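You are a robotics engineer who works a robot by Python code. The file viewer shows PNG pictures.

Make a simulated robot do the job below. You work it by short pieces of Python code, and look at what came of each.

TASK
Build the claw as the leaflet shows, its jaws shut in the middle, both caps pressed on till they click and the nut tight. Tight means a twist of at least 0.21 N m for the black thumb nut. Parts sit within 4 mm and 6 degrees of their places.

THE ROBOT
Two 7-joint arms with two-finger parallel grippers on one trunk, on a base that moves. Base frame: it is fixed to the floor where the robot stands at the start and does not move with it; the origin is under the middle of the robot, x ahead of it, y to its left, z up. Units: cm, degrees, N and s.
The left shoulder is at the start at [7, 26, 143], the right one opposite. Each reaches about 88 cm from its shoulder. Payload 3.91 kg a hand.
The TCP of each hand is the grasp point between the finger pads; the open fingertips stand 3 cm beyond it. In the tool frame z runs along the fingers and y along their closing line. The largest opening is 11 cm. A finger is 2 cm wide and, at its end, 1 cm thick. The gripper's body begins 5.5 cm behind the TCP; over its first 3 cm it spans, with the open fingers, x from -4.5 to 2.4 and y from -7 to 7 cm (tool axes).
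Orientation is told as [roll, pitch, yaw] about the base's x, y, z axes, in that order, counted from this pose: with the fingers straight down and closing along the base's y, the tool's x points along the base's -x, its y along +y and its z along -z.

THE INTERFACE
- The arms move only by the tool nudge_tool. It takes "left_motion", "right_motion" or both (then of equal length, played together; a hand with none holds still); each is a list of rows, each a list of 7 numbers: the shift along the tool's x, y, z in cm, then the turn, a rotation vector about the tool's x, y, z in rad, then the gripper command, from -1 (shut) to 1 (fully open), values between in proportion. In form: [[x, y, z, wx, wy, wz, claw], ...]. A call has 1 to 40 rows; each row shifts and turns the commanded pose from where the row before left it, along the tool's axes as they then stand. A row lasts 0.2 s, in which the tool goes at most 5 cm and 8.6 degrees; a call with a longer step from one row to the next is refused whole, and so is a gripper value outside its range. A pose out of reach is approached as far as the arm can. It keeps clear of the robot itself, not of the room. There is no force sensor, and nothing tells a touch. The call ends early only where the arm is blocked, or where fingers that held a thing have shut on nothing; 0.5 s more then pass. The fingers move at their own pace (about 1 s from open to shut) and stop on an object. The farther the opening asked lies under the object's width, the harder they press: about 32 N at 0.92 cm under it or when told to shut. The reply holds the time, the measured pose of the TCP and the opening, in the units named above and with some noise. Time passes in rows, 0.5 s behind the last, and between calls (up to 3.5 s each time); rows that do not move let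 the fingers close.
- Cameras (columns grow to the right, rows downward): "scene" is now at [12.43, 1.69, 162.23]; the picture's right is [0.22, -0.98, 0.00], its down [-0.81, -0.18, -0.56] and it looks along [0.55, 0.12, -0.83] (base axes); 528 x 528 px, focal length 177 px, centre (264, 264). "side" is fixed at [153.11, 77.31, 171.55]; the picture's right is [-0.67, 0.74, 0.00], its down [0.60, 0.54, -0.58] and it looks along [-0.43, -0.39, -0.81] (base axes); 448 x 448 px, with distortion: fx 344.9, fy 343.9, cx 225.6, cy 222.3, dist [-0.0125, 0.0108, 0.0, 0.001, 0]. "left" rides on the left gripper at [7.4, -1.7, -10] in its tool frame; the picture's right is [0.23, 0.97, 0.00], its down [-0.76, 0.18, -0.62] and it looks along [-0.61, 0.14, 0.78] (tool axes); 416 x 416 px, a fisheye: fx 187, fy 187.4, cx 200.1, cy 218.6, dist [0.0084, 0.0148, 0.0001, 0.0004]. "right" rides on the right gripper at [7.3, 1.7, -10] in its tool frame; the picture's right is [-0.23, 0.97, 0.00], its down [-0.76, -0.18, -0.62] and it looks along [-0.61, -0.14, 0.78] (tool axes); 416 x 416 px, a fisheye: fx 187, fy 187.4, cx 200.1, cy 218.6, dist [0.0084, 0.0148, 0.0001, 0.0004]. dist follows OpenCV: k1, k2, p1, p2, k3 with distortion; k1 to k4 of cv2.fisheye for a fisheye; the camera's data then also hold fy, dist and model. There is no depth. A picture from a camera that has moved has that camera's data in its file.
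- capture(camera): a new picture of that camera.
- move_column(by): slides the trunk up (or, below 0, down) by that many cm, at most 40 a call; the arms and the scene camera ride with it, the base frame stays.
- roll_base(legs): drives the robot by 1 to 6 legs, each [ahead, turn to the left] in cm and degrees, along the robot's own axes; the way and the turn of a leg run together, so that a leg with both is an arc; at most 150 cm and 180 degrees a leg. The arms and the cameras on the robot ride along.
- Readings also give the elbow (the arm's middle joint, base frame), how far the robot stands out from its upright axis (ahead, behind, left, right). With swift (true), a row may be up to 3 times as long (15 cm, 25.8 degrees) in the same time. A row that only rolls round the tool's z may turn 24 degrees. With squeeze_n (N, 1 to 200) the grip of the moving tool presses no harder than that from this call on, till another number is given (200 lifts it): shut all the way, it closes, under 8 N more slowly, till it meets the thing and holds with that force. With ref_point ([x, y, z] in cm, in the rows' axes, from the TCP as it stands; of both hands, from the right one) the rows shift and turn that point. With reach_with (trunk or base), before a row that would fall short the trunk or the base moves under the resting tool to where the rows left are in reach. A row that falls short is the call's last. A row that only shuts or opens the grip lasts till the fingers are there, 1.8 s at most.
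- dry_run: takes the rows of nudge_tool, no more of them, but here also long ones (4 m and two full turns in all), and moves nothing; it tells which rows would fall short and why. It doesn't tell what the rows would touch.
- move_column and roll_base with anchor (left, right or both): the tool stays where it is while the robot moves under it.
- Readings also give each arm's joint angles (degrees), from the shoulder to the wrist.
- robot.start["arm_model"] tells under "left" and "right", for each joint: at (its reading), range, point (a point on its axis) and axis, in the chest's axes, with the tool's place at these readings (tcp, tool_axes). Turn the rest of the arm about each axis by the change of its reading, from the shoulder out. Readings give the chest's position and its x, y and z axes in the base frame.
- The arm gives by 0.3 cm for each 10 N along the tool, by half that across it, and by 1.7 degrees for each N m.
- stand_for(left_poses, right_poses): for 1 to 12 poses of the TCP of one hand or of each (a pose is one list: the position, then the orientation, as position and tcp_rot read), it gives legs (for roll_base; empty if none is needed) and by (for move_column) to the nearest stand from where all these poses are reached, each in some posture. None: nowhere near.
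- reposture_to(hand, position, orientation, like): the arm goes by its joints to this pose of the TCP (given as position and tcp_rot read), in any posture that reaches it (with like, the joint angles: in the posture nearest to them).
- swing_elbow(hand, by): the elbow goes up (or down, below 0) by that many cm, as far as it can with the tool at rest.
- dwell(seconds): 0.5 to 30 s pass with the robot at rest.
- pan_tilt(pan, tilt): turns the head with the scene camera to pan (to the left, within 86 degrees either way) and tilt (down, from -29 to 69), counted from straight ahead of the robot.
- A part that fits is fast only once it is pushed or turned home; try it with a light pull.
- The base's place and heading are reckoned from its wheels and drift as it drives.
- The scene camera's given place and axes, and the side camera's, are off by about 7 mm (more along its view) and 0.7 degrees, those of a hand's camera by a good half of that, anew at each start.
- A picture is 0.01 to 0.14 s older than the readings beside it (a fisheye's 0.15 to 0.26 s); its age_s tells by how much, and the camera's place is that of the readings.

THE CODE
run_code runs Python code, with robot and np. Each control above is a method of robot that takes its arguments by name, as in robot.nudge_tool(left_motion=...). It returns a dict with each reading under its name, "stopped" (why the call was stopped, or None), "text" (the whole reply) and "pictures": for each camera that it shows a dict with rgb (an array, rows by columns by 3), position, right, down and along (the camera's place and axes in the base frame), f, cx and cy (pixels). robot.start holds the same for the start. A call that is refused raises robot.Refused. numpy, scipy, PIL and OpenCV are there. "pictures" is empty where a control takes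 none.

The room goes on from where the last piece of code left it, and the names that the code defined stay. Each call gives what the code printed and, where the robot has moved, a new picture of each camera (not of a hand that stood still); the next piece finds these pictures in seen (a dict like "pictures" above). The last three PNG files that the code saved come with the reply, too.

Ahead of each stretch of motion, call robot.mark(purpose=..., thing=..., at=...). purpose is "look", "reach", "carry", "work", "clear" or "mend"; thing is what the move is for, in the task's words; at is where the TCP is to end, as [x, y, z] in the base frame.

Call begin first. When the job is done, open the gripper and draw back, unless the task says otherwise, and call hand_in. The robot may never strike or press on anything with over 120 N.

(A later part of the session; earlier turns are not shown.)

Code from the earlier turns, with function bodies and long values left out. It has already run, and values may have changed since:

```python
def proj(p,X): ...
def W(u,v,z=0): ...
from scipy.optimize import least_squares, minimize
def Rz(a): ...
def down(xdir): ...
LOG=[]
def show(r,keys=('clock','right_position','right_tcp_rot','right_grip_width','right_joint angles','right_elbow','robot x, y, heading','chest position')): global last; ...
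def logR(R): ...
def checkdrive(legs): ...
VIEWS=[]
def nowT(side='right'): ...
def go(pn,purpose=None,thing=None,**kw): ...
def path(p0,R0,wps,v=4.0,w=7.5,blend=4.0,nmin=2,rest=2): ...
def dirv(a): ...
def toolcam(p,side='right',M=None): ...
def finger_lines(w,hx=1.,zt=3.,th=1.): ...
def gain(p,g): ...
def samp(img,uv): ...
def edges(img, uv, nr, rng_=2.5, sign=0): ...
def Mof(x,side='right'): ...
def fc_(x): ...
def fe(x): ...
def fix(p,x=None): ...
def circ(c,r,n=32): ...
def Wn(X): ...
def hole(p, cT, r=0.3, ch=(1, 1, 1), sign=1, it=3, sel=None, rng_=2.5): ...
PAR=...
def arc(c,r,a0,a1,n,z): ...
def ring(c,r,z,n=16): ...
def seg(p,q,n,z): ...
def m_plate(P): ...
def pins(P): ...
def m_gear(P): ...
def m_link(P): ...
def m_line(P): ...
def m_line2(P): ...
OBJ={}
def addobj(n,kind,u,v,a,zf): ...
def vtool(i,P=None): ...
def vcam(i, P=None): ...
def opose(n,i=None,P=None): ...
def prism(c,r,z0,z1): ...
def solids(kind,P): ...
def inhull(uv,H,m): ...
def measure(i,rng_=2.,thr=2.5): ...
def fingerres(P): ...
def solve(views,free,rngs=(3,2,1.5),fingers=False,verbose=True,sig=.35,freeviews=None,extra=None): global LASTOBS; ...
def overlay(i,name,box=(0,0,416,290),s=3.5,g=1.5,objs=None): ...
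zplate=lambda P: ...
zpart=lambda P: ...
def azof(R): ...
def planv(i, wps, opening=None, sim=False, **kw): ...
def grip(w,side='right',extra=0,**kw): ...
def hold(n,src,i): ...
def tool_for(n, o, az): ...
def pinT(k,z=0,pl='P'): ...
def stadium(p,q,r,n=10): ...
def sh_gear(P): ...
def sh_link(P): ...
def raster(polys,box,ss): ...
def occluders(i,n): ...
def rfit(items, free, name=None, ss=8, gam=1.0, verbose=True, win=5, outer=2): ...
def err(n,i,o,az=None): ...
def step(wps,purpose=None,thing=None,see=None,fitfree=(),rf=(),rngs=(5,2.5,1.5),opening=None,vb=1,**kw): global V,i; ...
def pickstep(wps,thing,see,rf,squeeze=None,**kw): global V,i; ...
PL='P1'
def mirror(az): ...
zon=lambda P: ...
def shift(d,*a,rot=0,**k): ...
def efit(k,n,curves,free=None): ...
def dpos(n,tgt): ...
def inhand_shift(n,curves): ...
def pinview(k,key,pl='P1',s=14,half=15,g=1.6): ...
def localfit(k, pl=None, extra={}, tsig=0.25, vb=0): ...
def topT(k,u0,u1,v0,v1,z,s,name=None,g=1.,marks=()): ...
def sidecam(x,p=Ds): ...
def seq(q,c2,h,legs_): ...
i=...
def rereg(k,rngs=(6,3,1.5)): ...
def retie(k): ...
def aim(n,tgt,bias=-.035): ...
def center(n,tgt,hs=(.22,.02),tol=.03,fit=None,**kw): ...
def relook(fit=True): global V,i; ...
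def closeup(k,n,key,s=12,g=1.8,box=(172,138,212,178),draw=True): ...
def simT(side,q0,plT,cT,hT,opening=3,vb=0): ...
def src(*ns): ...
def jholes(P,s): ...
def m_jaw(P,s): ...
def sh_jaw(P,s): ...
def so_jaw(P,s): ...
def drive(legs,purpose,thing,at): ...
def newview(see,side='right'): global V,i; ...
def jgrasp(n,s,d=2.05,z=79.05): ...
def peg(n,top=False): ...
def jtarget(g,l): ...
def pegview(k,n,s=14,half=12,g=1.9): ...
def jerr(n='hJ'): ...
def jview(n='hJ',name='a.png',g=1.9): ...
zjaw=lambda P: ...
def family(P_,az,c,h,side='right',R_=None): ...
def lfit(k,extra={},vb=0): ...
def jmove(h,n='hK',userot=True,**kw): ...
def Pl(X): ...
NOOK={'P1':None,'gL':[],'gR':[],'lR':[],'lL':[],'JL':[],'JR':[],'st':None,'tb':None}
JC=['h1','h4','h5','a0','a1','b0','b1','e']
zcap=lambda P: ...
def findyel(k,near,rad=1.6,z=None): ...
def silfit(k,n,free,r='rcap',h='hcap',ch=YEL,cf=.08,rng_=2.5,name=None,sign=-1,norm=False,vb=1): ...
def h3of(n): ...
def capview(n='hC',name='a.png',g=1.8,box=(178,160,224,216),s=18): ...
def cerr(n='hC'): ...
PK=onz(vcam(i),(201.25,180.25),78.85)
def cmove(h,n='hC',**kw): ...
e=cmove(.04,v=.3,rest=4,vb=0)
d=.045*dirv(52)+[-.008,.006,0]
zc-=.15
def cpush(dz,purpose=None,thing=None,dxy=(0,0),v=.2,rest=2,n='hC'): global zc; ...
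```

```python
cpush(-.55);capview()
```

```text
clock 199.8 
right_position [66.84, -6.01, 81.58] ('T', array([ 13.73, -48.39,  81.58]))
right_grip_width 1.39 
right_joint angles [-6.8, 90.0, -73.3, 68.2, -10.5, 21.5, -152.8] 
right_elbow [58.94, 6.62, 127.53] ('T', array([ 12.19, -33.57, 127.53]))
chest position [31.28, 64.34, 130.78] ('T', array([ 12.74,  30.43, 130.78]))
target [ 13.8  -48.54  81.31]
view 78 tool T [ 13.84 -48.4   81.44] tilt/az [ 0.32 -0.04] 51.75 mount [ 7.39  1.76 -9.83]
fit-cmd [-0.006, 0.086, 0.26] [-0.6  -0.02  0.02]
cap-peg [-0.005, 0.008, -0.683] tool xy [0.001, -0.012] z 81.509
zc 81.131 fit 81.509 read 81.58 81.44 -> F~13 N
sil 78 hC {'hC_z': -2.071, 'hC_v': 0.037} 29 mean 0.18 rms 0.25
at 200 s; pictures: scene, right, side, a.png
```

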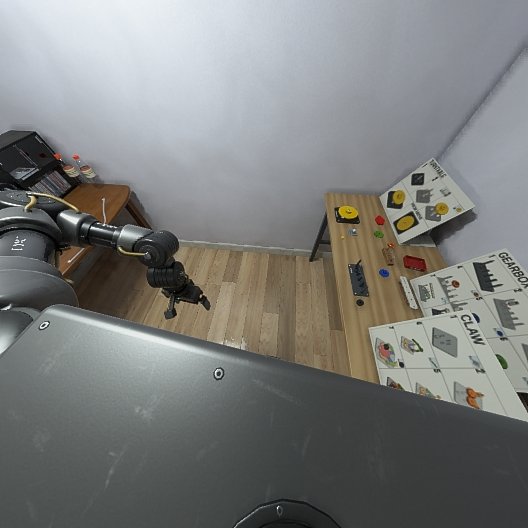

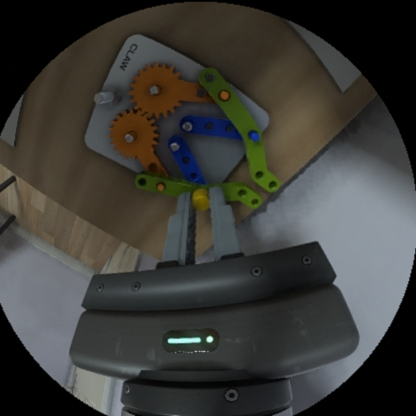

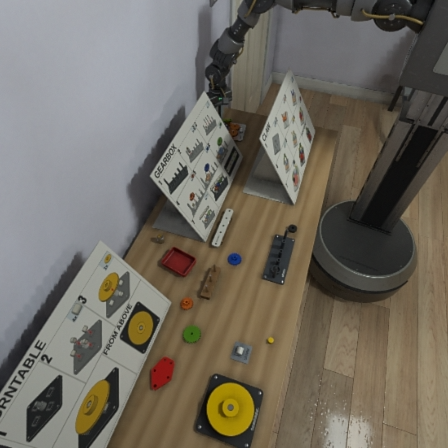

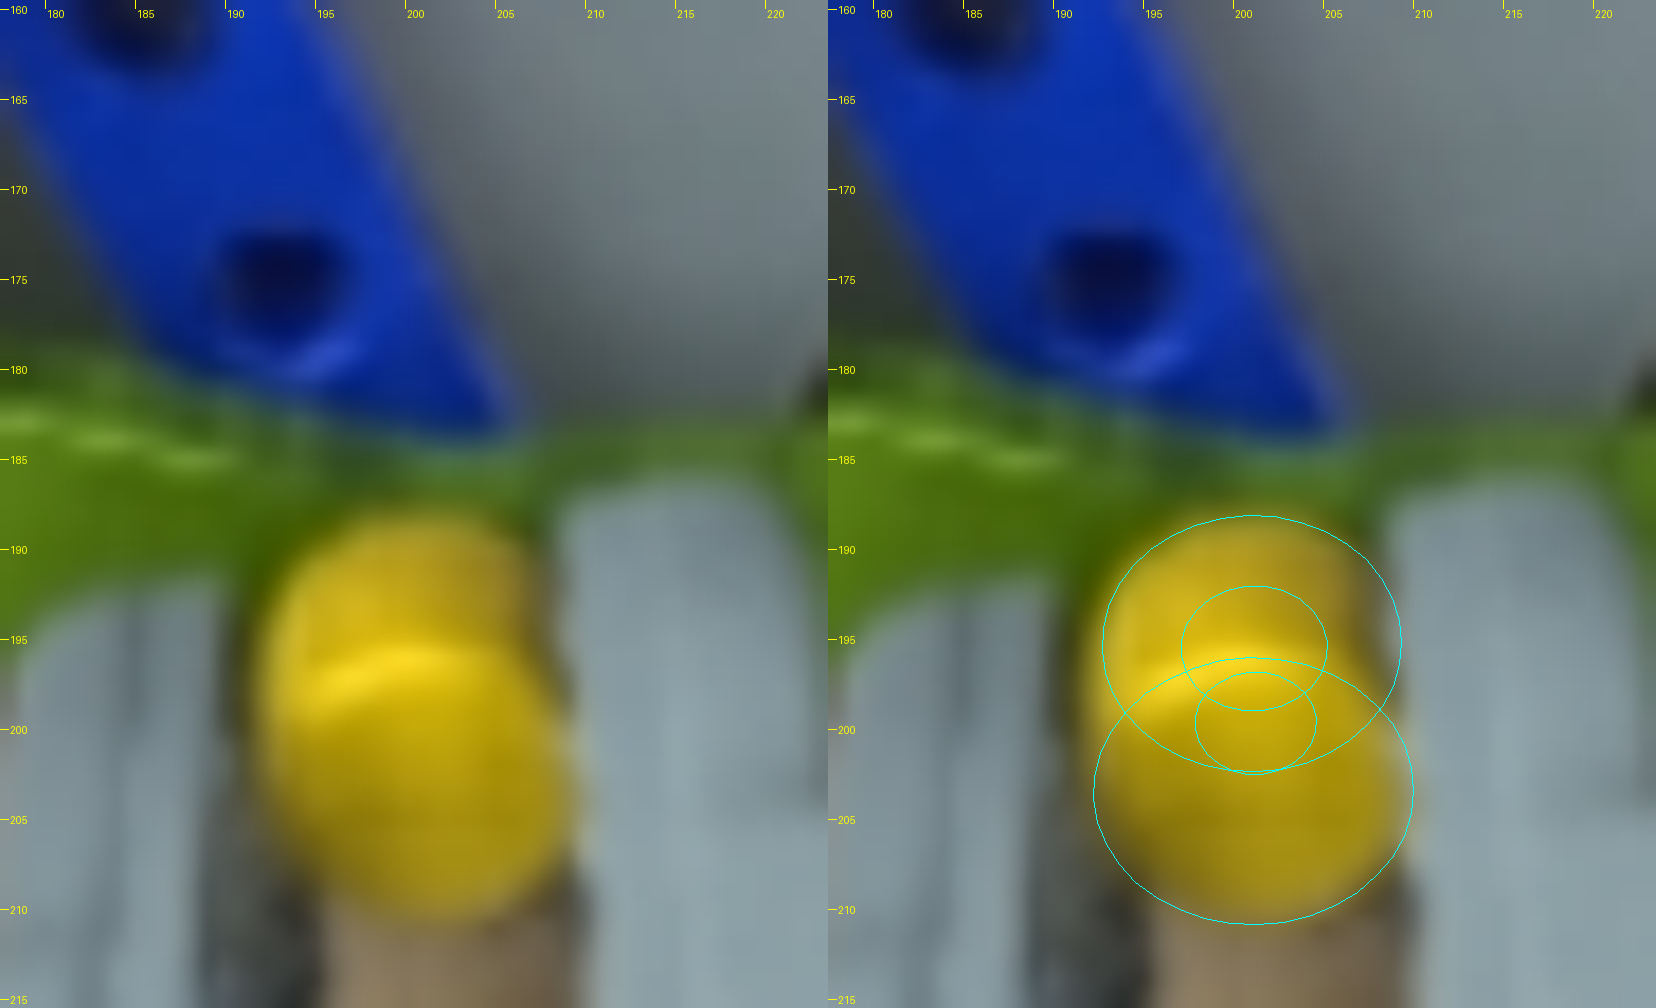

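```python
cpush(-.45,v=.25);iP=i;overlay(i,'a.png',(70,20,300,230),5.5,1.6);
```

```text
clock 200.9 
right_position [66.85, -6.03, 81.56] ('T', array([ 13.73, -48.41,  81.56]))
right_grip_width 1.39 
right_joint angles [-6.6, 89.6, -73.1, 67.3, -10.9, 22.1, -153.2] 
right_elbow [59.09, 6.54, 127.36] ('T', array([ 12.29, -33.71, 127.36]))
chest position [31.2, 64.6, 130.81] ('T', array([ 12.79,  30.7 , 130.81]))
target [ 13.78 -48.49  81.06]
view 79 tool T [ 13.83 -48.42  81.42] tilt/az [0.33 0.05] 51.79 mount [ 7.39  1.75 -9.83]
fit-cmd [0.016, 0.025, 0.497] [-0.34  0.13  0.05]
cap-peg [-0.008, -0.001, -0.702] tool xy [-0.008, -0.008] z 81.489
zc 80.681 fit 81.489 read 81.56 81.42 -> F~27 N
sil 79 hC {'hC_z': -2.072, 'hC_v': 0.038} 29 mean 0.18 rms 0.25
at 201 s; pictures: scene, side, a.png
```

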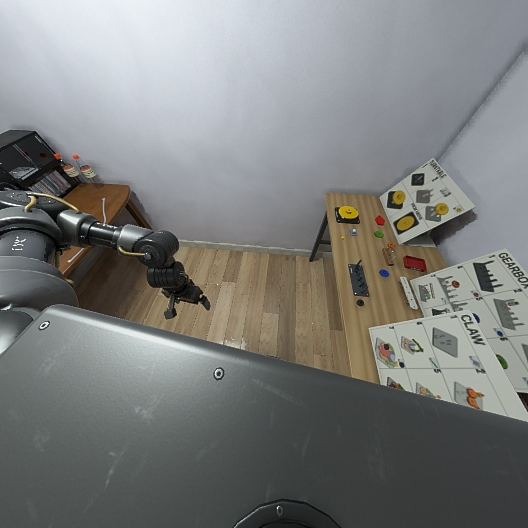

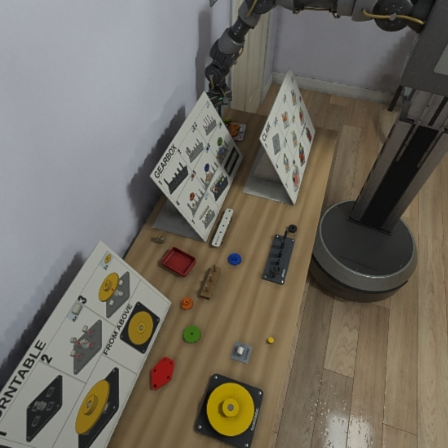

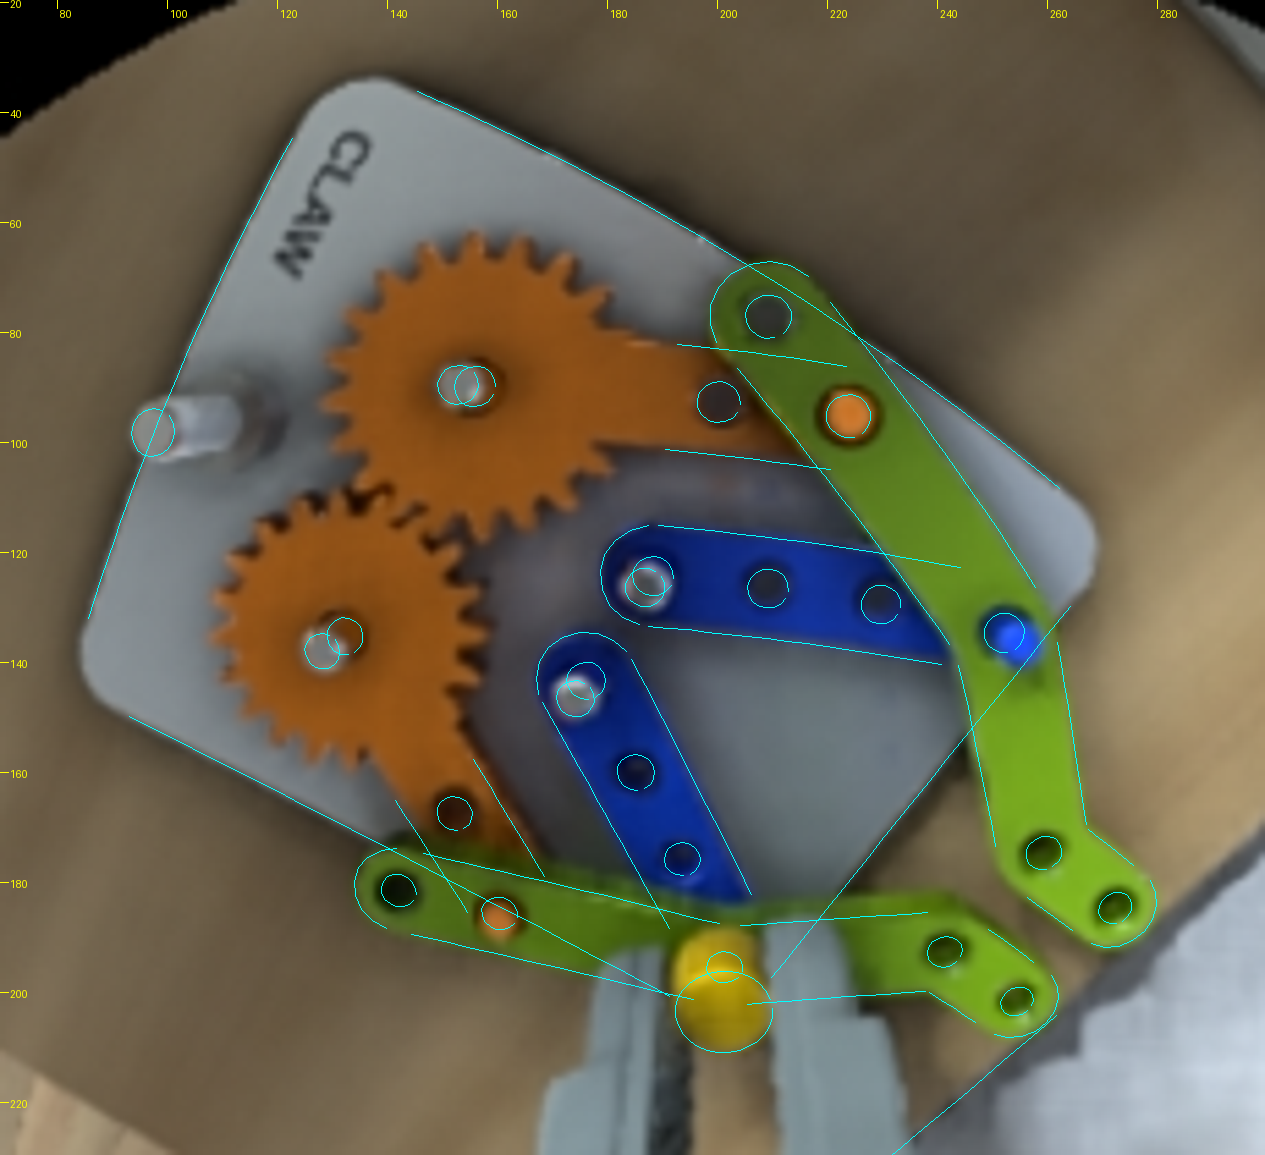

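```python
cpush(+1.1,v=.35,rest=3)
def imshift(k0,k1,uv,h=8):
    out=[]
    for u,v in np.round(uv).astype(int):
        A=VIEWS[k0]['rgb'][v-h:v+h+1,u-h:u+h+1].astype(float);U,Vv=np.meshgrid(np.arange(u-h,u+h+1.),np.arange(v-h,v+h+1.));m=np.hypot(U-u,Vv-v)<=h
        f=lambda x:(samp(VIEWS[k1]['rgb'],np.stack([U+x[0],Vv+x[1]],-1))*x[2]-A)[m].ravel()
        out.append(least_squares(f,[.01,.01,1],diff_step=None,jac='3-point').x[:2].round(2).tolist())
    return out
def feats(n):
    o,R=opose(n);k=OBJ[n][0]
    return np.array([o+R@np.r_[h,0] for h in ([(PAR['La']/3,0),(PAR['La']*2/3,0)] if k=='link' else [(PAR['Lh'],0)] if k=='gear' else [jholes(PAR,1 if k=='jawL' else -1)[j] for j in(0,3,4)])])
for n in('lL','JL','gL','lR','JR'):
    c=vcam(iP);X=feats(n);print(n,imshift(iP,i,proj(c,X),6),'if left behind',(proj(vcam(i),X)-proj(c,X)).round(2).tolist())
overlay(i,'a.png',(70,20,300,230),5.5,1.6);
```

```text
clock 202.6 
right_position [66.88, -6.09, 81.84] ('T', array([ 13.73, -48.48,  81.84]))
right_grip_width 1.39 
right_joint angles [-7.0, 90.7, -73.4, 68.9, -10.1, 21.8, -152.5] 
right_elbow [58.64, 6.55, 127.82] ('T', array([ 11.89, -33.5 , 127.82]))
chest position [31.16, 64.33, 130.83] ('T', array([ 12.63,  30.47, 130.83]))
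target [ 13.78 -48.5   82.59]
view 80 tool T [ 13.77 -48.45  81.91] tilt/az [0.21 0.12] 51.75 mount [  7.42   1.71 -10.01]
fit-cmd [-0.028, 0.024, -0.663] [-0.16 -0.09 -0.02]
cap-peg [-0.026, 0.006, -0.289] tool xy [-0.013, -0.025] z 81.903
zc 81.781 fit 81.903 read 81.84 81.91 -> F~4 N
sil 80 hC {'hC_z': -2.065, 'hC_v': 0.043} 27 mean 0.14 rms 0.23
lL [[0.25, 0.0], [0.07, 0.07]] if left behind [[0.53, -1.82], [0.33, -2.12]]
JL [[0.08, -0.17], [0.15, -0.02], [0.04, 0.19]] if left behind [[1.42, -2.32], [-0.65, -2.46], [-0.83, -2.54]]
gL [[1.43, -1.56]] if left behind [[1.23, -1.97]]
lR [[0.15, -1.21], [-0.39, -0.79]] if left behind [[-0.06, -1.04], [-0.57, -1.13]]
JR [[0.05, 0.28], [-1.07, -2.12], [-1.35, -2.09]] if left behind [[-0.15, 0.3], [-1.08, -2.16], [-1.23, -2.29]]
at 203 s; pictures: scene, right, side, a.png
```

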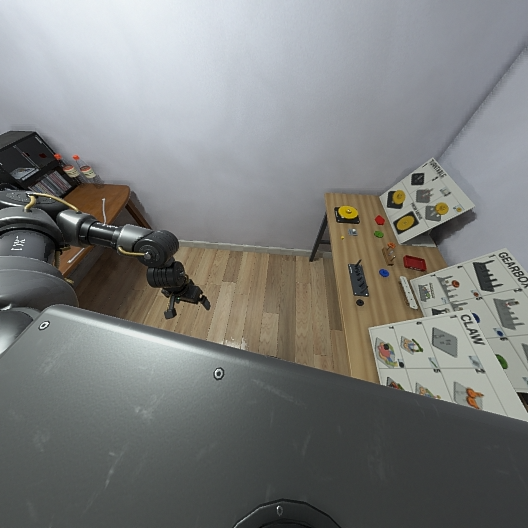

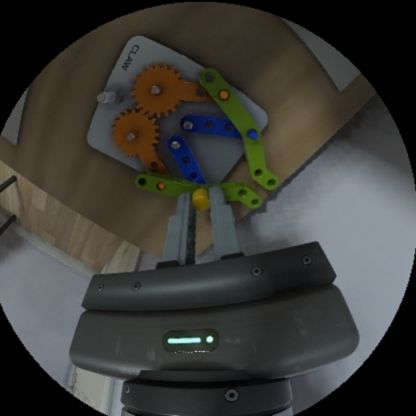

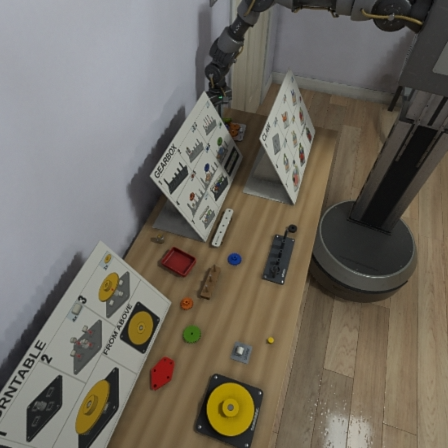

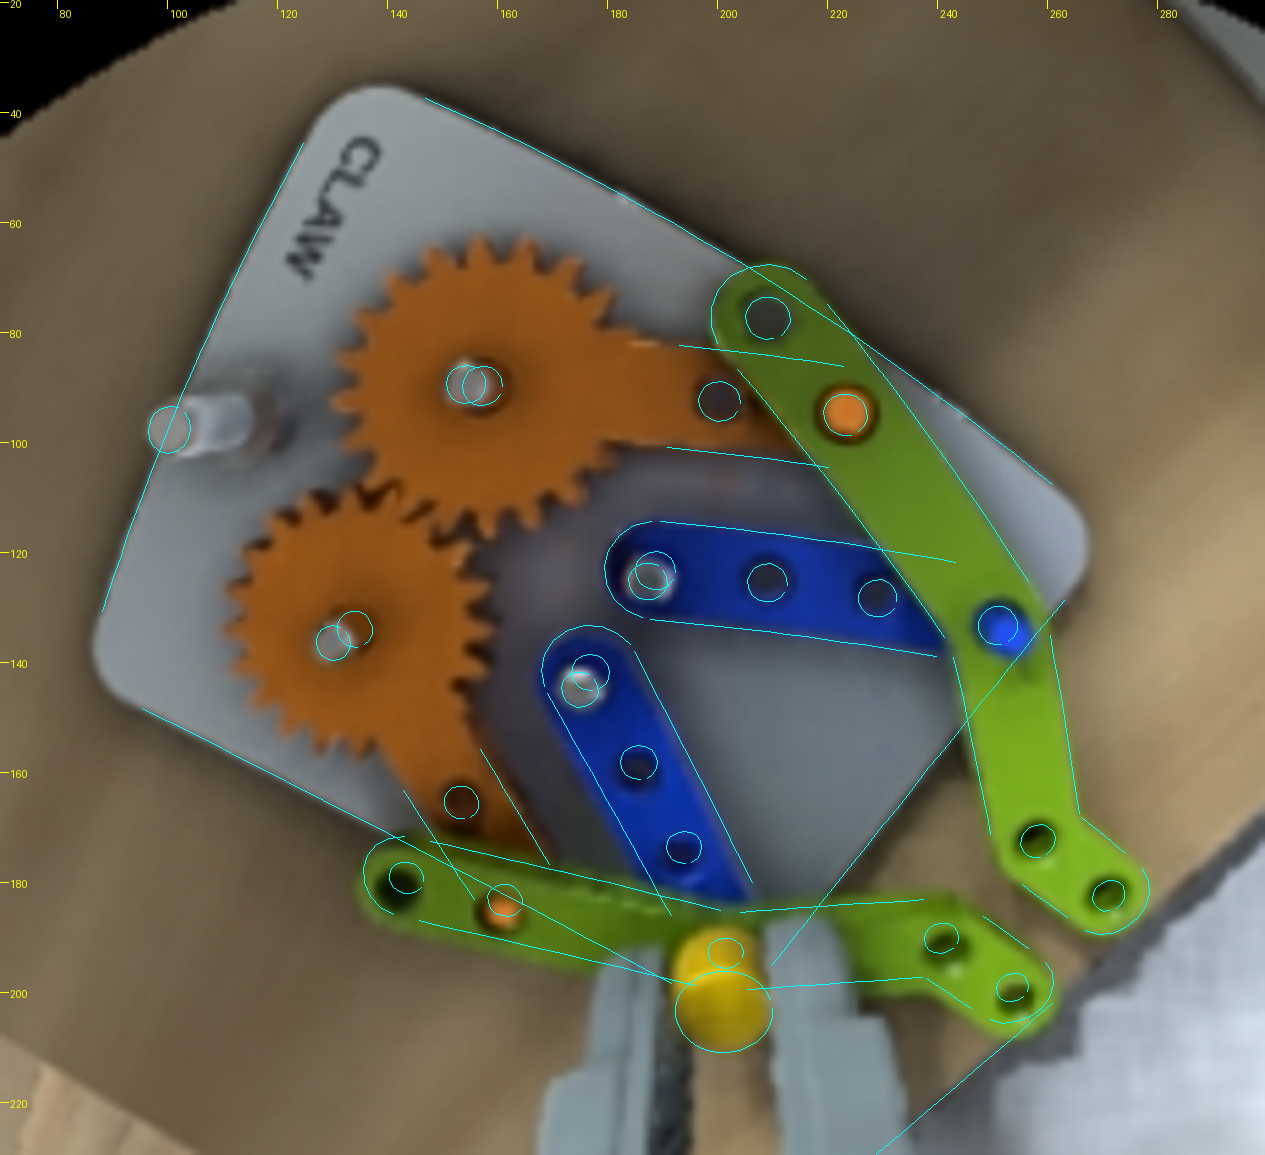

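```python
def jreport():
    for n,s in(('JL',1),('JR',-1)):
        o,R=opose(n);H=[Pl(o+R@np.r_[h,0])[:2] for h in jholes(PAR,s)];d=H[2]-[-s*PAR['b'],-PAR['c']];d2=H[1]-[-s*PAR['a'],0]
        print(n,np.round(H,2).tolist(),'theta link %.1f gear %.1f'%(np.degrees(np.arctan2(-s*d[0],-d[1])),np.degrees(np.arctan2(-s*d2[0],-d2[1]))),'yaw %.1f'%(PAR[n+'_a']-PAR[PL+'_a']+90))
jreport()
c_=pinT('LL',0,PL);d=Pl(PK)-[-PAR['b'],-PAR['c'],0];th=np.degrees(np.arctan2(-d[0],-d[1]));da=th-25.1;print(th,da)
p,R=vtool(i);p=p+[0,0,-.34];zc-=.34
wp=[(p,R)]+[(c_+Rz(a)@(p-c_),Rz(a)@R) for a in np.linspace(0,da,4)[1:]]
b0=PAR['lL_a']
for n in('gL','lL'): PAR[n+'_a']+=da
dd=4.78*(dirv(PAR['lL_a'])-dirv(b0));PAR['JL_u']+=dd[0]-.1;PAR['JL_v']+=dd[1];PAR['JL_a']+=2
step(wp,'work','shut the jaws',v=.2,w=2.5,blend=.03,rest=3,vb=0);lfit(i);print(vtool(i)[0])
for n in('JL','JR'): efit(i,n,JC)
jreport();overlay(i,'a.png',(70,20,300,230),5.5,1.6);
```

```text
JL [[-4.97, -2.53], [-4.51, -4.07], [-3.47, -7.5], [-1.34, -10.22], [-1.37, -11.84]] theta link 32.2 gear 31.4 yaw 16.7
JR [[4.7, -2.79], [4.2, -4.32], [3.08, -7.73], [0.88, -10.39], [0.87, -12.01]] theta link 26.9 gear 26.8 yaw -18.2
32.47479223229169 7.374792232291689
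clock 204.7 
right_position [67.44, -5.9, 81.62] ('T', array([ 14.32, -48.56,  81.62]))
right_grip_width 1.39 
right_joint angles [-5.8, 89.8, -72.0, 67.6, -13.4, 21.7, -161.5] 
right_elbow [59.07, 6.54, 127.88] ('T', array([ 12.28, -33.7 , 127.88]))
chest position [31.16, 64.33, 130.83] ('T', array([ 12.63,  30.47, 130.83]))
target [ 14.36 -48.76  81.56]
view 81 tool T [ 14.37 -48.54  81.49] tilt/az [-0.28  0.07] 59.29 mount [ 7.4   1.74 -9.82]
fit-cmd [-0.004, 0.113, 0.044] [-0.39  0.24  0.17]
[ 14.37 -48.68  81.56]
JL_u=12.853(0.006) JL_v=-45.268(0.008) JL_a=-64.038(0.084)
v 81 [-0.   -0.14  0.07  0.01 -0.03 -0.03]  JL.h1:16,-0.24/0.36 JL.h4:16,0.02/0.20 JL.h5:16,-0.39/0.15 JL.a0:11,-0.12/0.20 JL.a1:16,-0.16/0.61 JL.b1:5,0.12/0.72 JL.e:9,0.20/0.23
rms 0.417
JR_u=21.315(0.005) JR_v=-44.474(0.007) JR_a=-103.720(0.067)
v 81 [-0.   -0.14  0.07  0.01 -0.03 -0.03]  JR.h1:16,-0.54/0.23 JR.h4:16,-0.15/0.17 JR.h5:16,-0.07/0.47 JR.a0:16,0.02/0.24 JR.a1:16,0.08/0.12 JR.b0:10,-0.02/0.18 JR.b1:10,-0.11/0.18 JR.e:9,0.31/0.30
rms 0.344
JL [[-4.8, -2.81], [-4.23, -4.31], [-2.97, -7.66], [-0.65, -10.23], [-0.57, -11.85]] theta link 25.9 gear 27.2 yaw 20.7
JR [[4.79, -2.78], [4.27, -4.3], [3.1, -7.69], [0.86, -10.32], [0.83, -11.94]] theta link 27.3 gear 27.6 yaw -19.0
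at 205 s; pictures: scene, right, side, a.png
```

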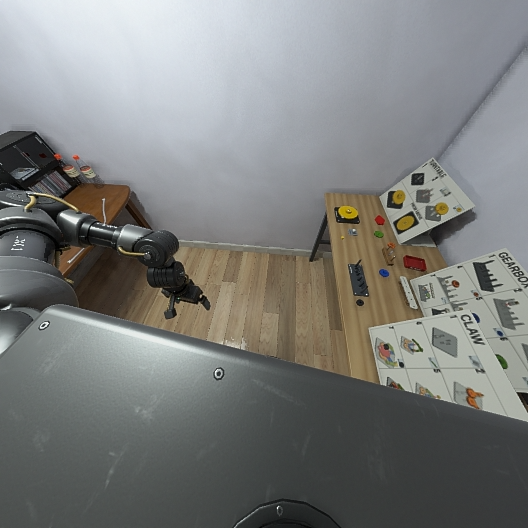

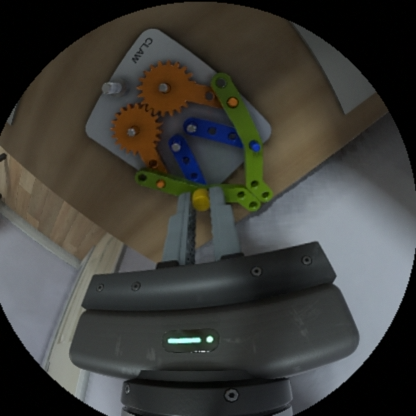

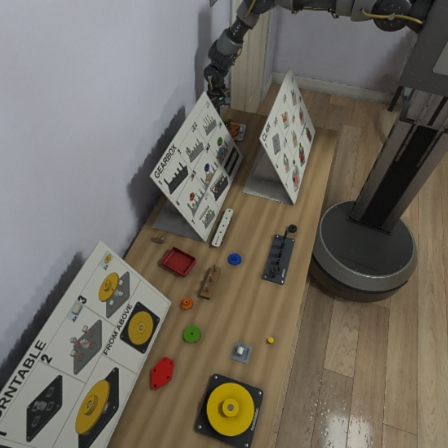

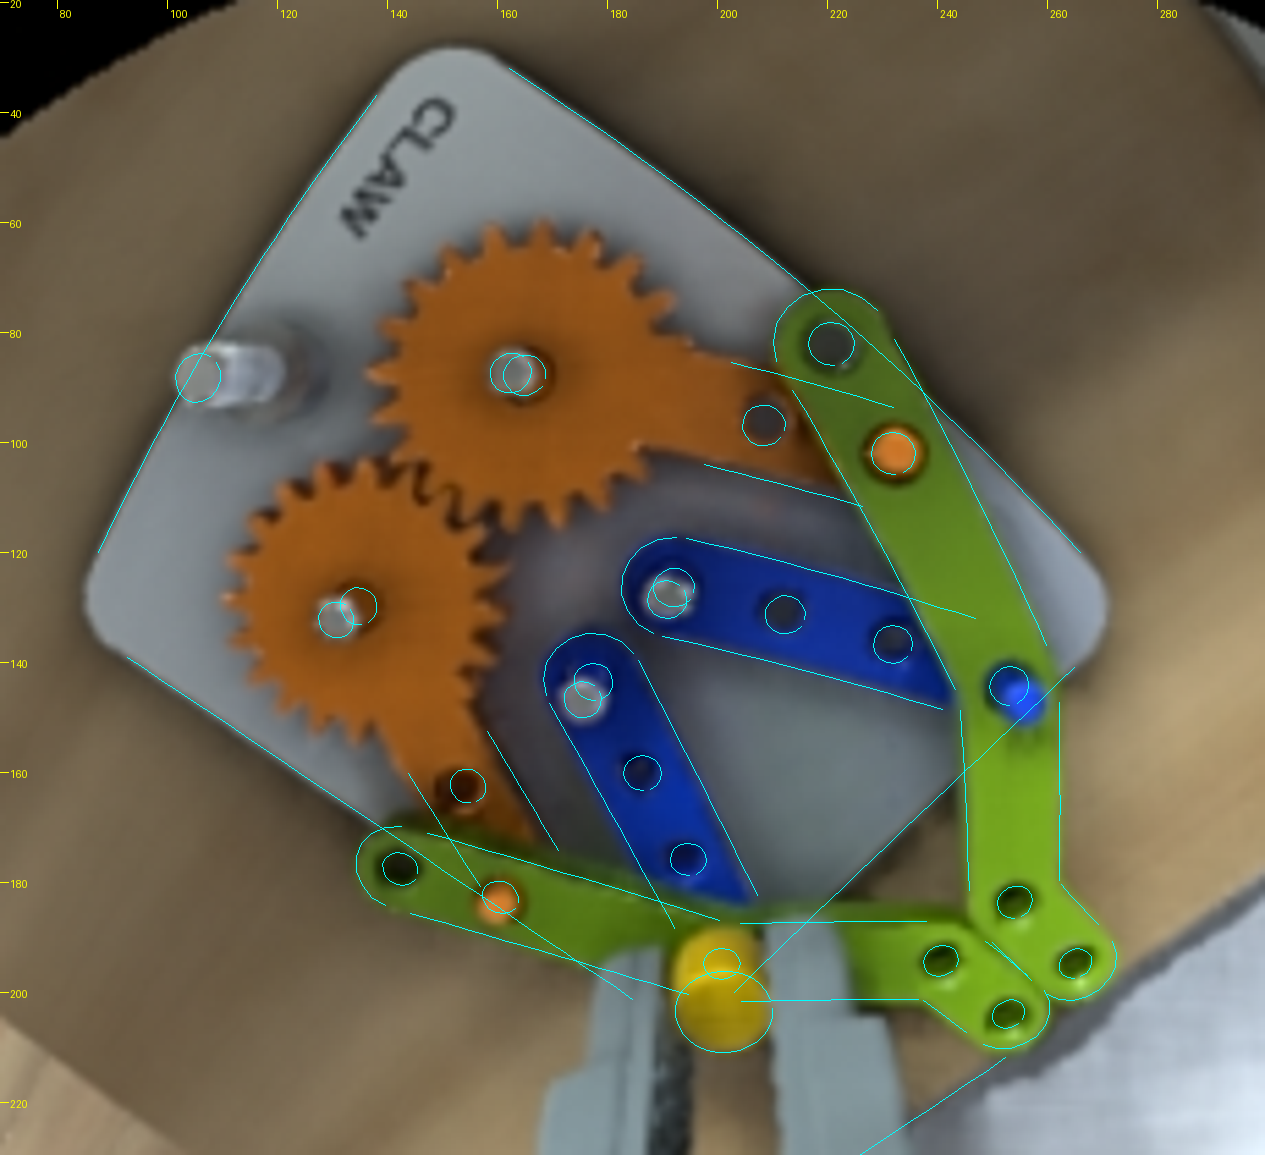

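```python
o=opose('hC',i)[0];zcapon=lambda P:zjaw(P)+P['hcap'];addobj('CL','cap',o[0],o[1],0,zcapon);NOOK['CL']=[]
PAR['gL_a']=PAR[PL+'_a']-90-27.2;PAR['lL_a']=PAR[PL+'_a']-90-25.6
robot.mark(purpose='clear',thing='yellow cap (first)',at=W(*(vtool(i)[0]+[0,0,4])).round(1).tolist())
grip(2.6)
shift([0,0,4],see=NOOK,v=2.5,rest=0,vb=0);lfit(i);iCL=i
overlay(i,'a.png',(70,20,300,230),5.5,1.6)
pn=planv(i,[((17,-43,96),52),((22,-37,105),45)],sim=True,rest=0)
go(pn,'reach','yellow cap (second)')
LEGS=[[33,42]];at=checkdrive(LEGS)
```

```text
clock 205.5 
right_position [67.45, -5.91, 81.6] ('T', array([ 14.33, -48.57,  81.6 ]))
right_grip_width 2.63 
clock 206.6 
right_position [67.52, -5.98, 85.6] ('T', array([ 14.36, -48.66,  85.6 ]))
right_grip_width 2.63 
right_joint angles [-6.8, 96.1, -73.4, 74.1, -10.8, 21.8, -158.7] 
right_elbow [59.51, 6.57, 131.79] ('T', array([ 12.68, -33.87, 131.79]))
chest position [31.17, 64.29, 130.83] ('T', array([ 12.62,  30.43, 130.83]))
target [ 14.37 -48.68  85.56]
view 82 tool T [ 14.47 -48.62  85.51] tilt/az [-0.25  0.26] 59.2 mount [ 7.43  1.81 -9.87]
fit-cmd [0.039, 0.002, 0.043] [-0.14 -0.13  0.09]
 sim 8 [  -1.  129.  -66.  117.  -18.   14. -131.] el [ 14. -28. 152.] {'claw': 10.4, 'gear': 6.9, 'turn': 66.1, 'wall': 4.2} lim 16 
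clock 208.6 
right_position [69.03, 7.95, 105.0] ('T', array([ 21.84, -36.82, 105.  ]))
right_grip_width 2.63 
right_joint angles [-0.7, 128.7, -66.4, 117.2, -17.8, 12.9, -131.0] 
right_elbow [57.98, 13.07, 152.46] ('T', array([ 14.17, -27.36, 152.46]))
chest position [31.14, 64.32, 130.86] ('T', array([ 12.61,  30.47, 130.86]))
target [ 22. -37. 105.]
[20.84 30.19  3.27] leg 39.7 colv 19.0 R [ 42.1 -34.3 104.9] {'claw': 8.1, 'gear': 9.9, 'turn': 49.4, 'wall': 17.8} L [49. 66. 90.] 68.5
[28.99 31.41 13.77] leg 44.9 colv 16.7 R [ 61.6 -28.2 104.9] {'claw': 11.7, 'gear': 15.6, 'turn': 34.7, 'wall': 24.0} L [50. 72. 90.] 74.3
[36.78 34.09 24.27] leg 51.7 colv 16.3 R [ 79.7 -18.5 104.9] {'claw': 27.2, 'gear': 25.7, 'turn': 29.2, 'wall': 33.6} L [50. 77. 90.] 80.4
[43.95 38.15 34.77] leg 59.5 colv 18.0 R [ 95.8  -5.8 104.9] {'claw': 45.5, 'gear': 41.5, 'turn': 37.7, 'wall': 46.3} L [49. 83. 90.] 83.5
at 209 s; pictures: scene, right, side, a.png
```

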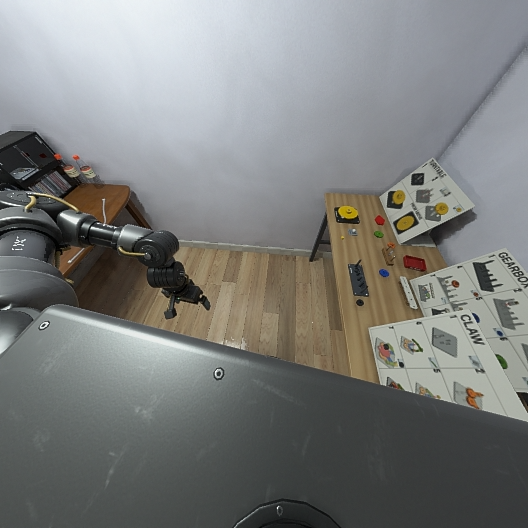

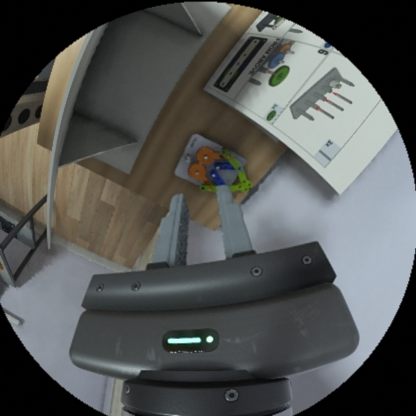

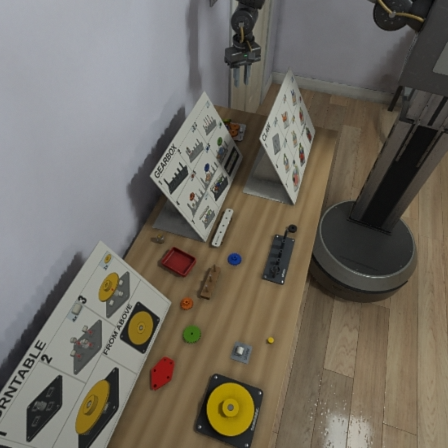

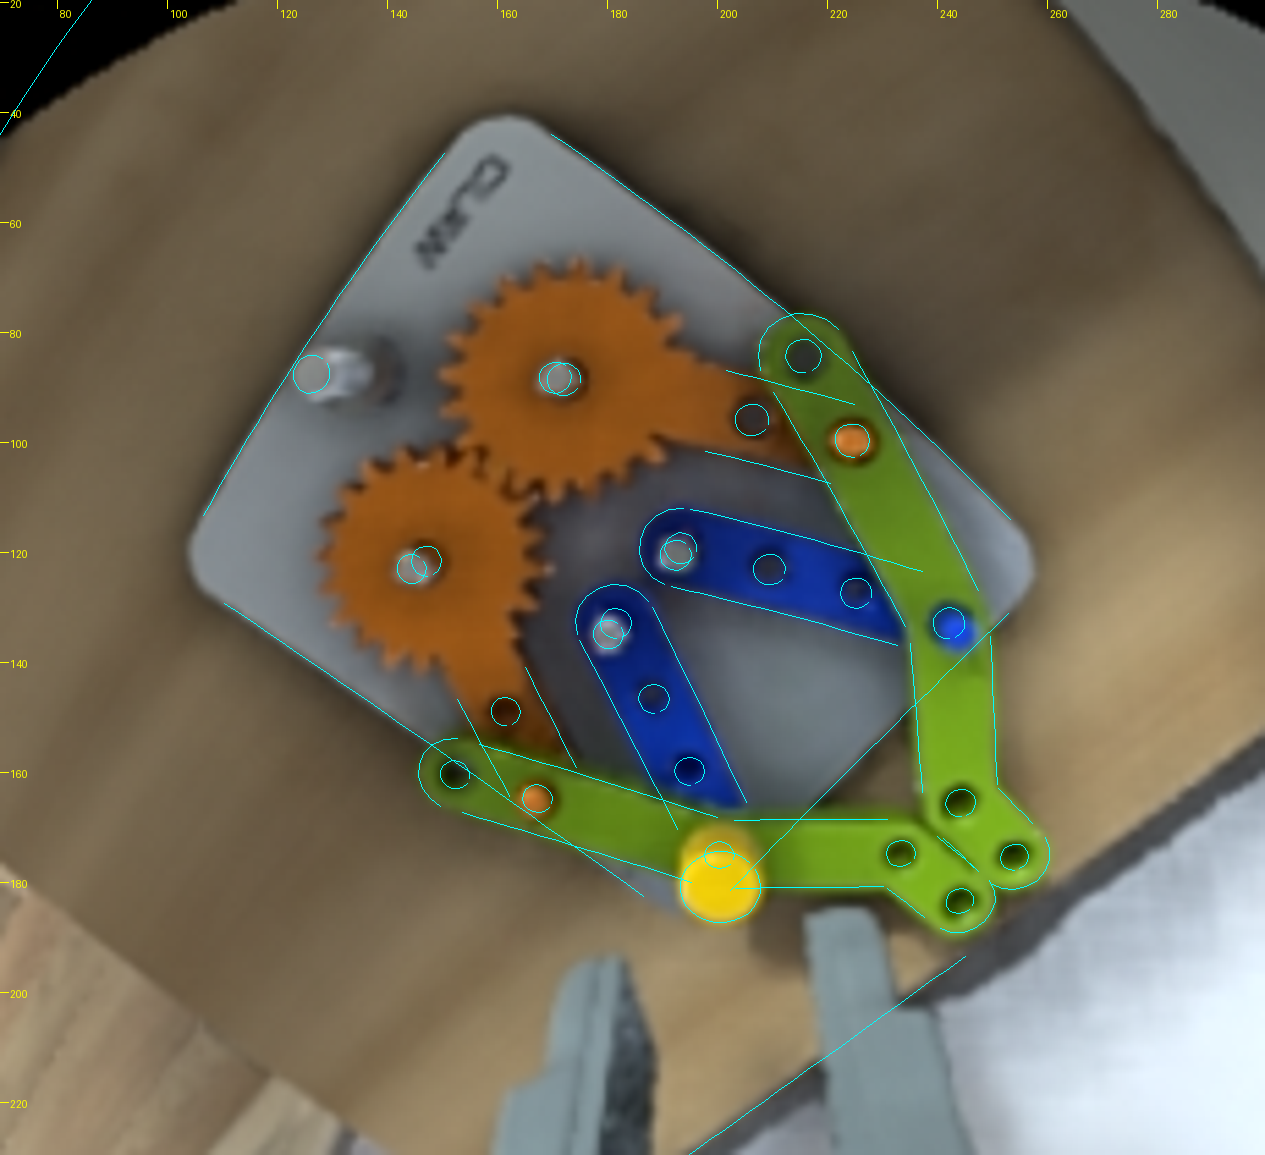

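```python
drive(LEGS,'reach','yellow cap (second)',at)
newview({'c2':[]});iCaps2=i
t=findyel(i,(96.7,-5.3),2.2);print(t);assert np.hypot(t[0]-96.7,t[1]+5.3)<1.5
addobj('c2','cap',t[0],t[1],0,zcap)
p_=np.r_[t[:2]-.2*dirv(88)[:2],79.12]
step([(p_+[0,0,2.4],88)],'reach','yellow cap (second)',see={'c2':[]},sim=True,rest=3)
for k in range(6): PAR['v%d_%d'%(i,k)]=PAR.get('v%d_%d'%(i,k),0)*.4
t=findyel(i,opose('c2')[0],1.5);PAR['c2_u'],PAR['c2_v']=t[:2];silfit(i,'c2',['c2_u','c2_v'],cf=.04,name='a.png');print(vtool(i)[0])
```

```text
clock 211.6 
right_position [121.96, 69.61, 104.86] ('T', array([ 96.5 ,  -4.73, 104.86]))
right_grip_width 2.63 
robot x, y, heading [55.63, 85.19, 61.9] 
chest position [55.85, 85.08, 130.9] ('T', array([ 43.93,  38.25, 130.9 ]))
(array([ 43.93,  38.25, 130.9 ]), np.float64(35.82503611789538))
view 83 tool T [ 96.54  -4.74 104.89] tilt/az [ 0.12 -0.1 ] 88.08 mount [ 7.36  1.73 -9.96]
[96.54 -5.24 77.03]
 sim 11 [  -8.   93.  -60.   94.  -22.   -1. -140.] el [ 88.  -9. 130.] {'claw': 43.1, 'gear': 33.2, 'turn': 27.8, 'wall': 42.4} lim 21 
clock 213.9 
right_position [122.14, 68.98, 81.44] ('T', array([96.38, -5.37, 81.44]))
right_grip_width 2.63 
right_joint angles [-7.9, 92.9, -60.7, 94.5, -21.3, -1.4, -140.1] 
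right_elbow [116.39, 62.4, 129.9] ('T', array([ 88.32,  -8.75, 129.9 ]))
chest position [55.92, 85.0, 130.85] ('T', array([ 43.96,  38.14, 130.85]))
target [96.53 -5.44 81.52]
view 84 tool T [96.36 -5.37 81.37] tilt/az [ 0.12 -0.1 ] 87.91 mount [ 7.37  1.69 -9.86]
fit-cmd [0.0, 0.0, 0.0] [ 0.  0. -0.]
sil 84 c2 {'c2_u': 96.711, 'c2_v': -5.25} 39 mean 0.09 rms 0.13
[96.43 -5.4  81.43]
at 214 s; pictures: scene, right, left, side, a.png
```

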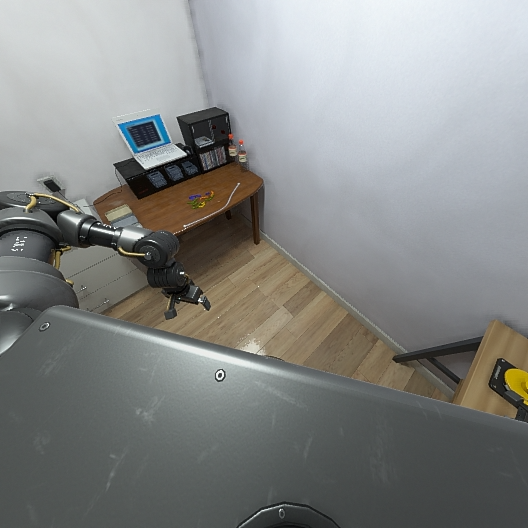

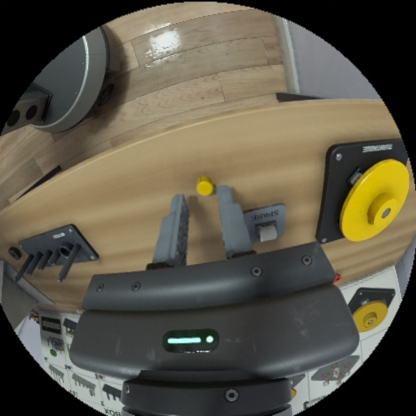

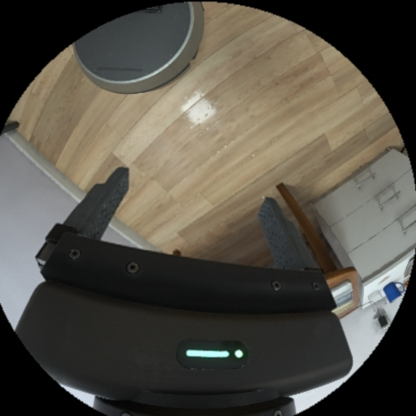

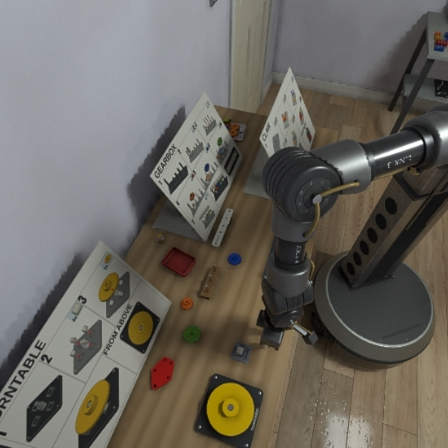

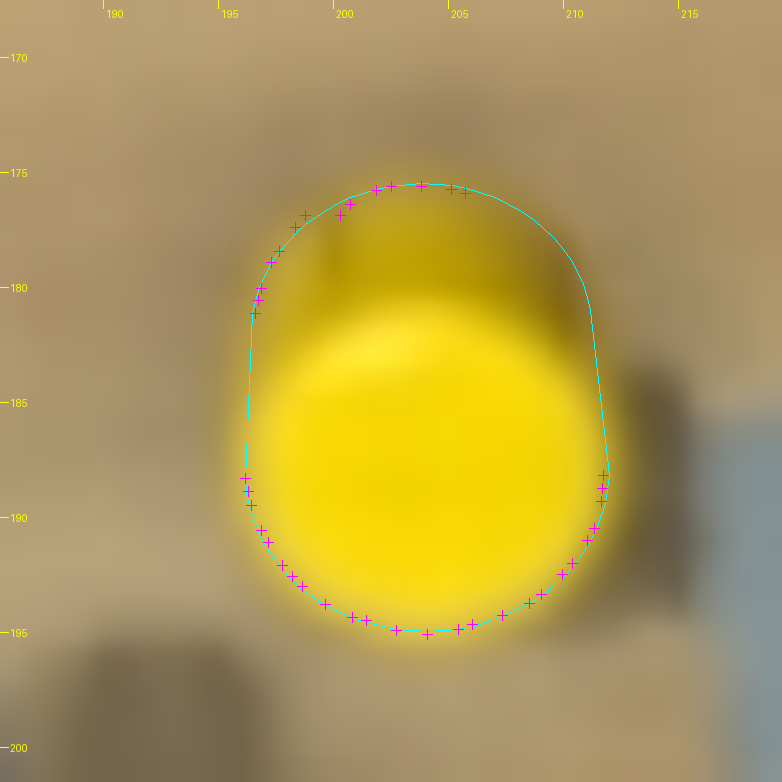

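```python
t=opose('c2')[0]
pickstep([(np.r_[t[:2]-.12*dirv(88)[:2],79.1],88)],'yellow cap (second)',{'c2':[]},[],v=1.5)
R=vtool(i)[1];w=np.degrees(logR(down(azof(R))@R.T));PAR['v%d_3'%i],PAR['v%d_4'%i]=w[0],w[1]
PAR['v%d_2'%i]=np.mean([79.1,last['right_position'][2],LOG[-2]['right_position'][2],vtool(i)[0][2]])-vtool(i)[0][2]
o=vtool(i)[0]+.12*dirv(88);PAR['c2_u'],PAR['c2_v']=o[:2]
silfit(i,'c2',['c2_u','c2_v'],cf=.04,name='a.png');hold('hD','c2',i)
assert 1.3<last['right_grip_width']<1.55
pe=vtool(iCaps2)[0]
pn=planv(i,[(vtool(i)[0]+[0,0,4],88),(pe,97)],sim=True,rest=0)
go(pn,'carry','yellow cap (second)')
BACK=[[-33,-42.6]];at=checkdrive(BACK)
assert last['right_grip_width']>1.2 and last['right_position'][2]>104
drive(BACK,'carry','yellow cap (second)',at)
newview({**NOOK,'hD':[]});rereg(i)
overlay(i,'b.png',(120,60,320,220),6.5,1.5);
```

```text
clock 214.8 
right_position [122.48, 69.19, 79.01] ('T', array([96.78, -5.33, 79.01]))
right_grip_width 2.63 
right_joint angles [-7.1, 88.7, -59.5, 90.0, -23.3, -1.3, -142.3] 
right_elbow [116.18, 61.86, 127.13] ('T', array([ 87.9 ,  -9.14, 127.13]))
chest position [55.93, 84.99, 130.85] ('T', array([ 43.96,  38.13, 130.85]))
target [96.71 -5.37 79.1 ]
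clock 215.6 
right_position [122.49, 69.16, 79.0] ('T', array([96.78, -5.36, 79.  ]))
right_grip_width 1.44 
view 85 tool T [96.9  -5.4  78.99] tilt/az [ 0.13 -0.03] 87.96 mount [ 7.33  1.83 -9.93]
fit-cmd [0.19, -0.027, -0.111] [-0.03 -0.13 -0.04]
sil 85 c2 {'c2_u': 96.894, 'c2_v': -5.292} 27 mean 0.02 rms 0.16
held [ 0.11  0.01 -1.99] -87.96280802717084 [0. 0. 0.]
 sim 9 [  -2.  129.  -66.  117.  -16.   13. -140.] el [ 85.  -3. 152.] {'claw': 42.8, 'gear': 33.2, 'turn': 27.5, 'wall': 42.3} lim 18 
clock 217.8 
right_position [121.88, 69.51, 105.02] ('T', array([ 96.38,  -4.78, 105.02]))
right_grip_width 1.44 
right_joint angles [-2.0, 129.2, -66.5, 117.0, -16.4, 13.8, -139.9] 
right_elbow [110.57, 65.95, 152.71] ('T', array([ 84.66,  -3.  , 152.71]))
chest position [55.92, 84.98, 130.85] ('T', array([ 43.95,  38.13, 130.85]))
target [ 96.54  -4.74 104.89]
[36.85 33.95 25.18] leg 51.7 colv 16.0 R [ 80.6 -18.  105.1] {'claw': 28.2, 'gear': 26.1, 'turn': 29.8, 'wall': 34.0} L [50. 77. 90.] 80.4
[29.1  31.15 14.53] leg 44.7 colv 16.2 R [ 62.5 -28.  105.1] {'claw': 12.5, 'gear': 16.2, 'turn': 33.9, 'wall': 24.0} L [50. 71. 90.] 74.3
[20.97 29.83  3.88] leg 39.4 colv 18.4 R [ 42.8 -34.5 105.1] {'claw': 8.8, 'gear': 10.4, 'turn': 48.8, 'wall': 17.5} L [49. 66. 90.] 68.5
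[12.74 30.04 -6.77] leg 36.7 colv 21.3 R [ 22.3 -37.2 105.1] {'claw': 11.3, 'gear': 10.2, 'turn': 67.1, 'wall': 14.8} L [47. 60. 90.] 63.0
clock 220.8 
right_position [69.37, 7.94, 104.99] ('T', array([ 22.14, -36.98, 104.99]))
right_grip_width 1.43 
robot x, y, heading [31.7, 63.93, 19.2] 
chest position [31.47, 64.2, 130.87] ('T', array([ 12.85,  30.22, 130.87]))
(array([ 12.85,  30.22, 130.87]), np.float64(-6.953802095426827))
view 86 tool T [ 22.34 -36.96 105.03] tilt/az [-0.01  0.03] 54.17 mount [  7.46   1.86 -10.  ]

v 86 [-0.4   0.05  0.18  0.13  0.01 -0.28] 
rms 0.342
T [33.22 31.41] 26.095399273981172 -> [33.49 31.36] 26.371908200760288
at 221 s; pictures: scene, right, left, side, a.png, b.png
```

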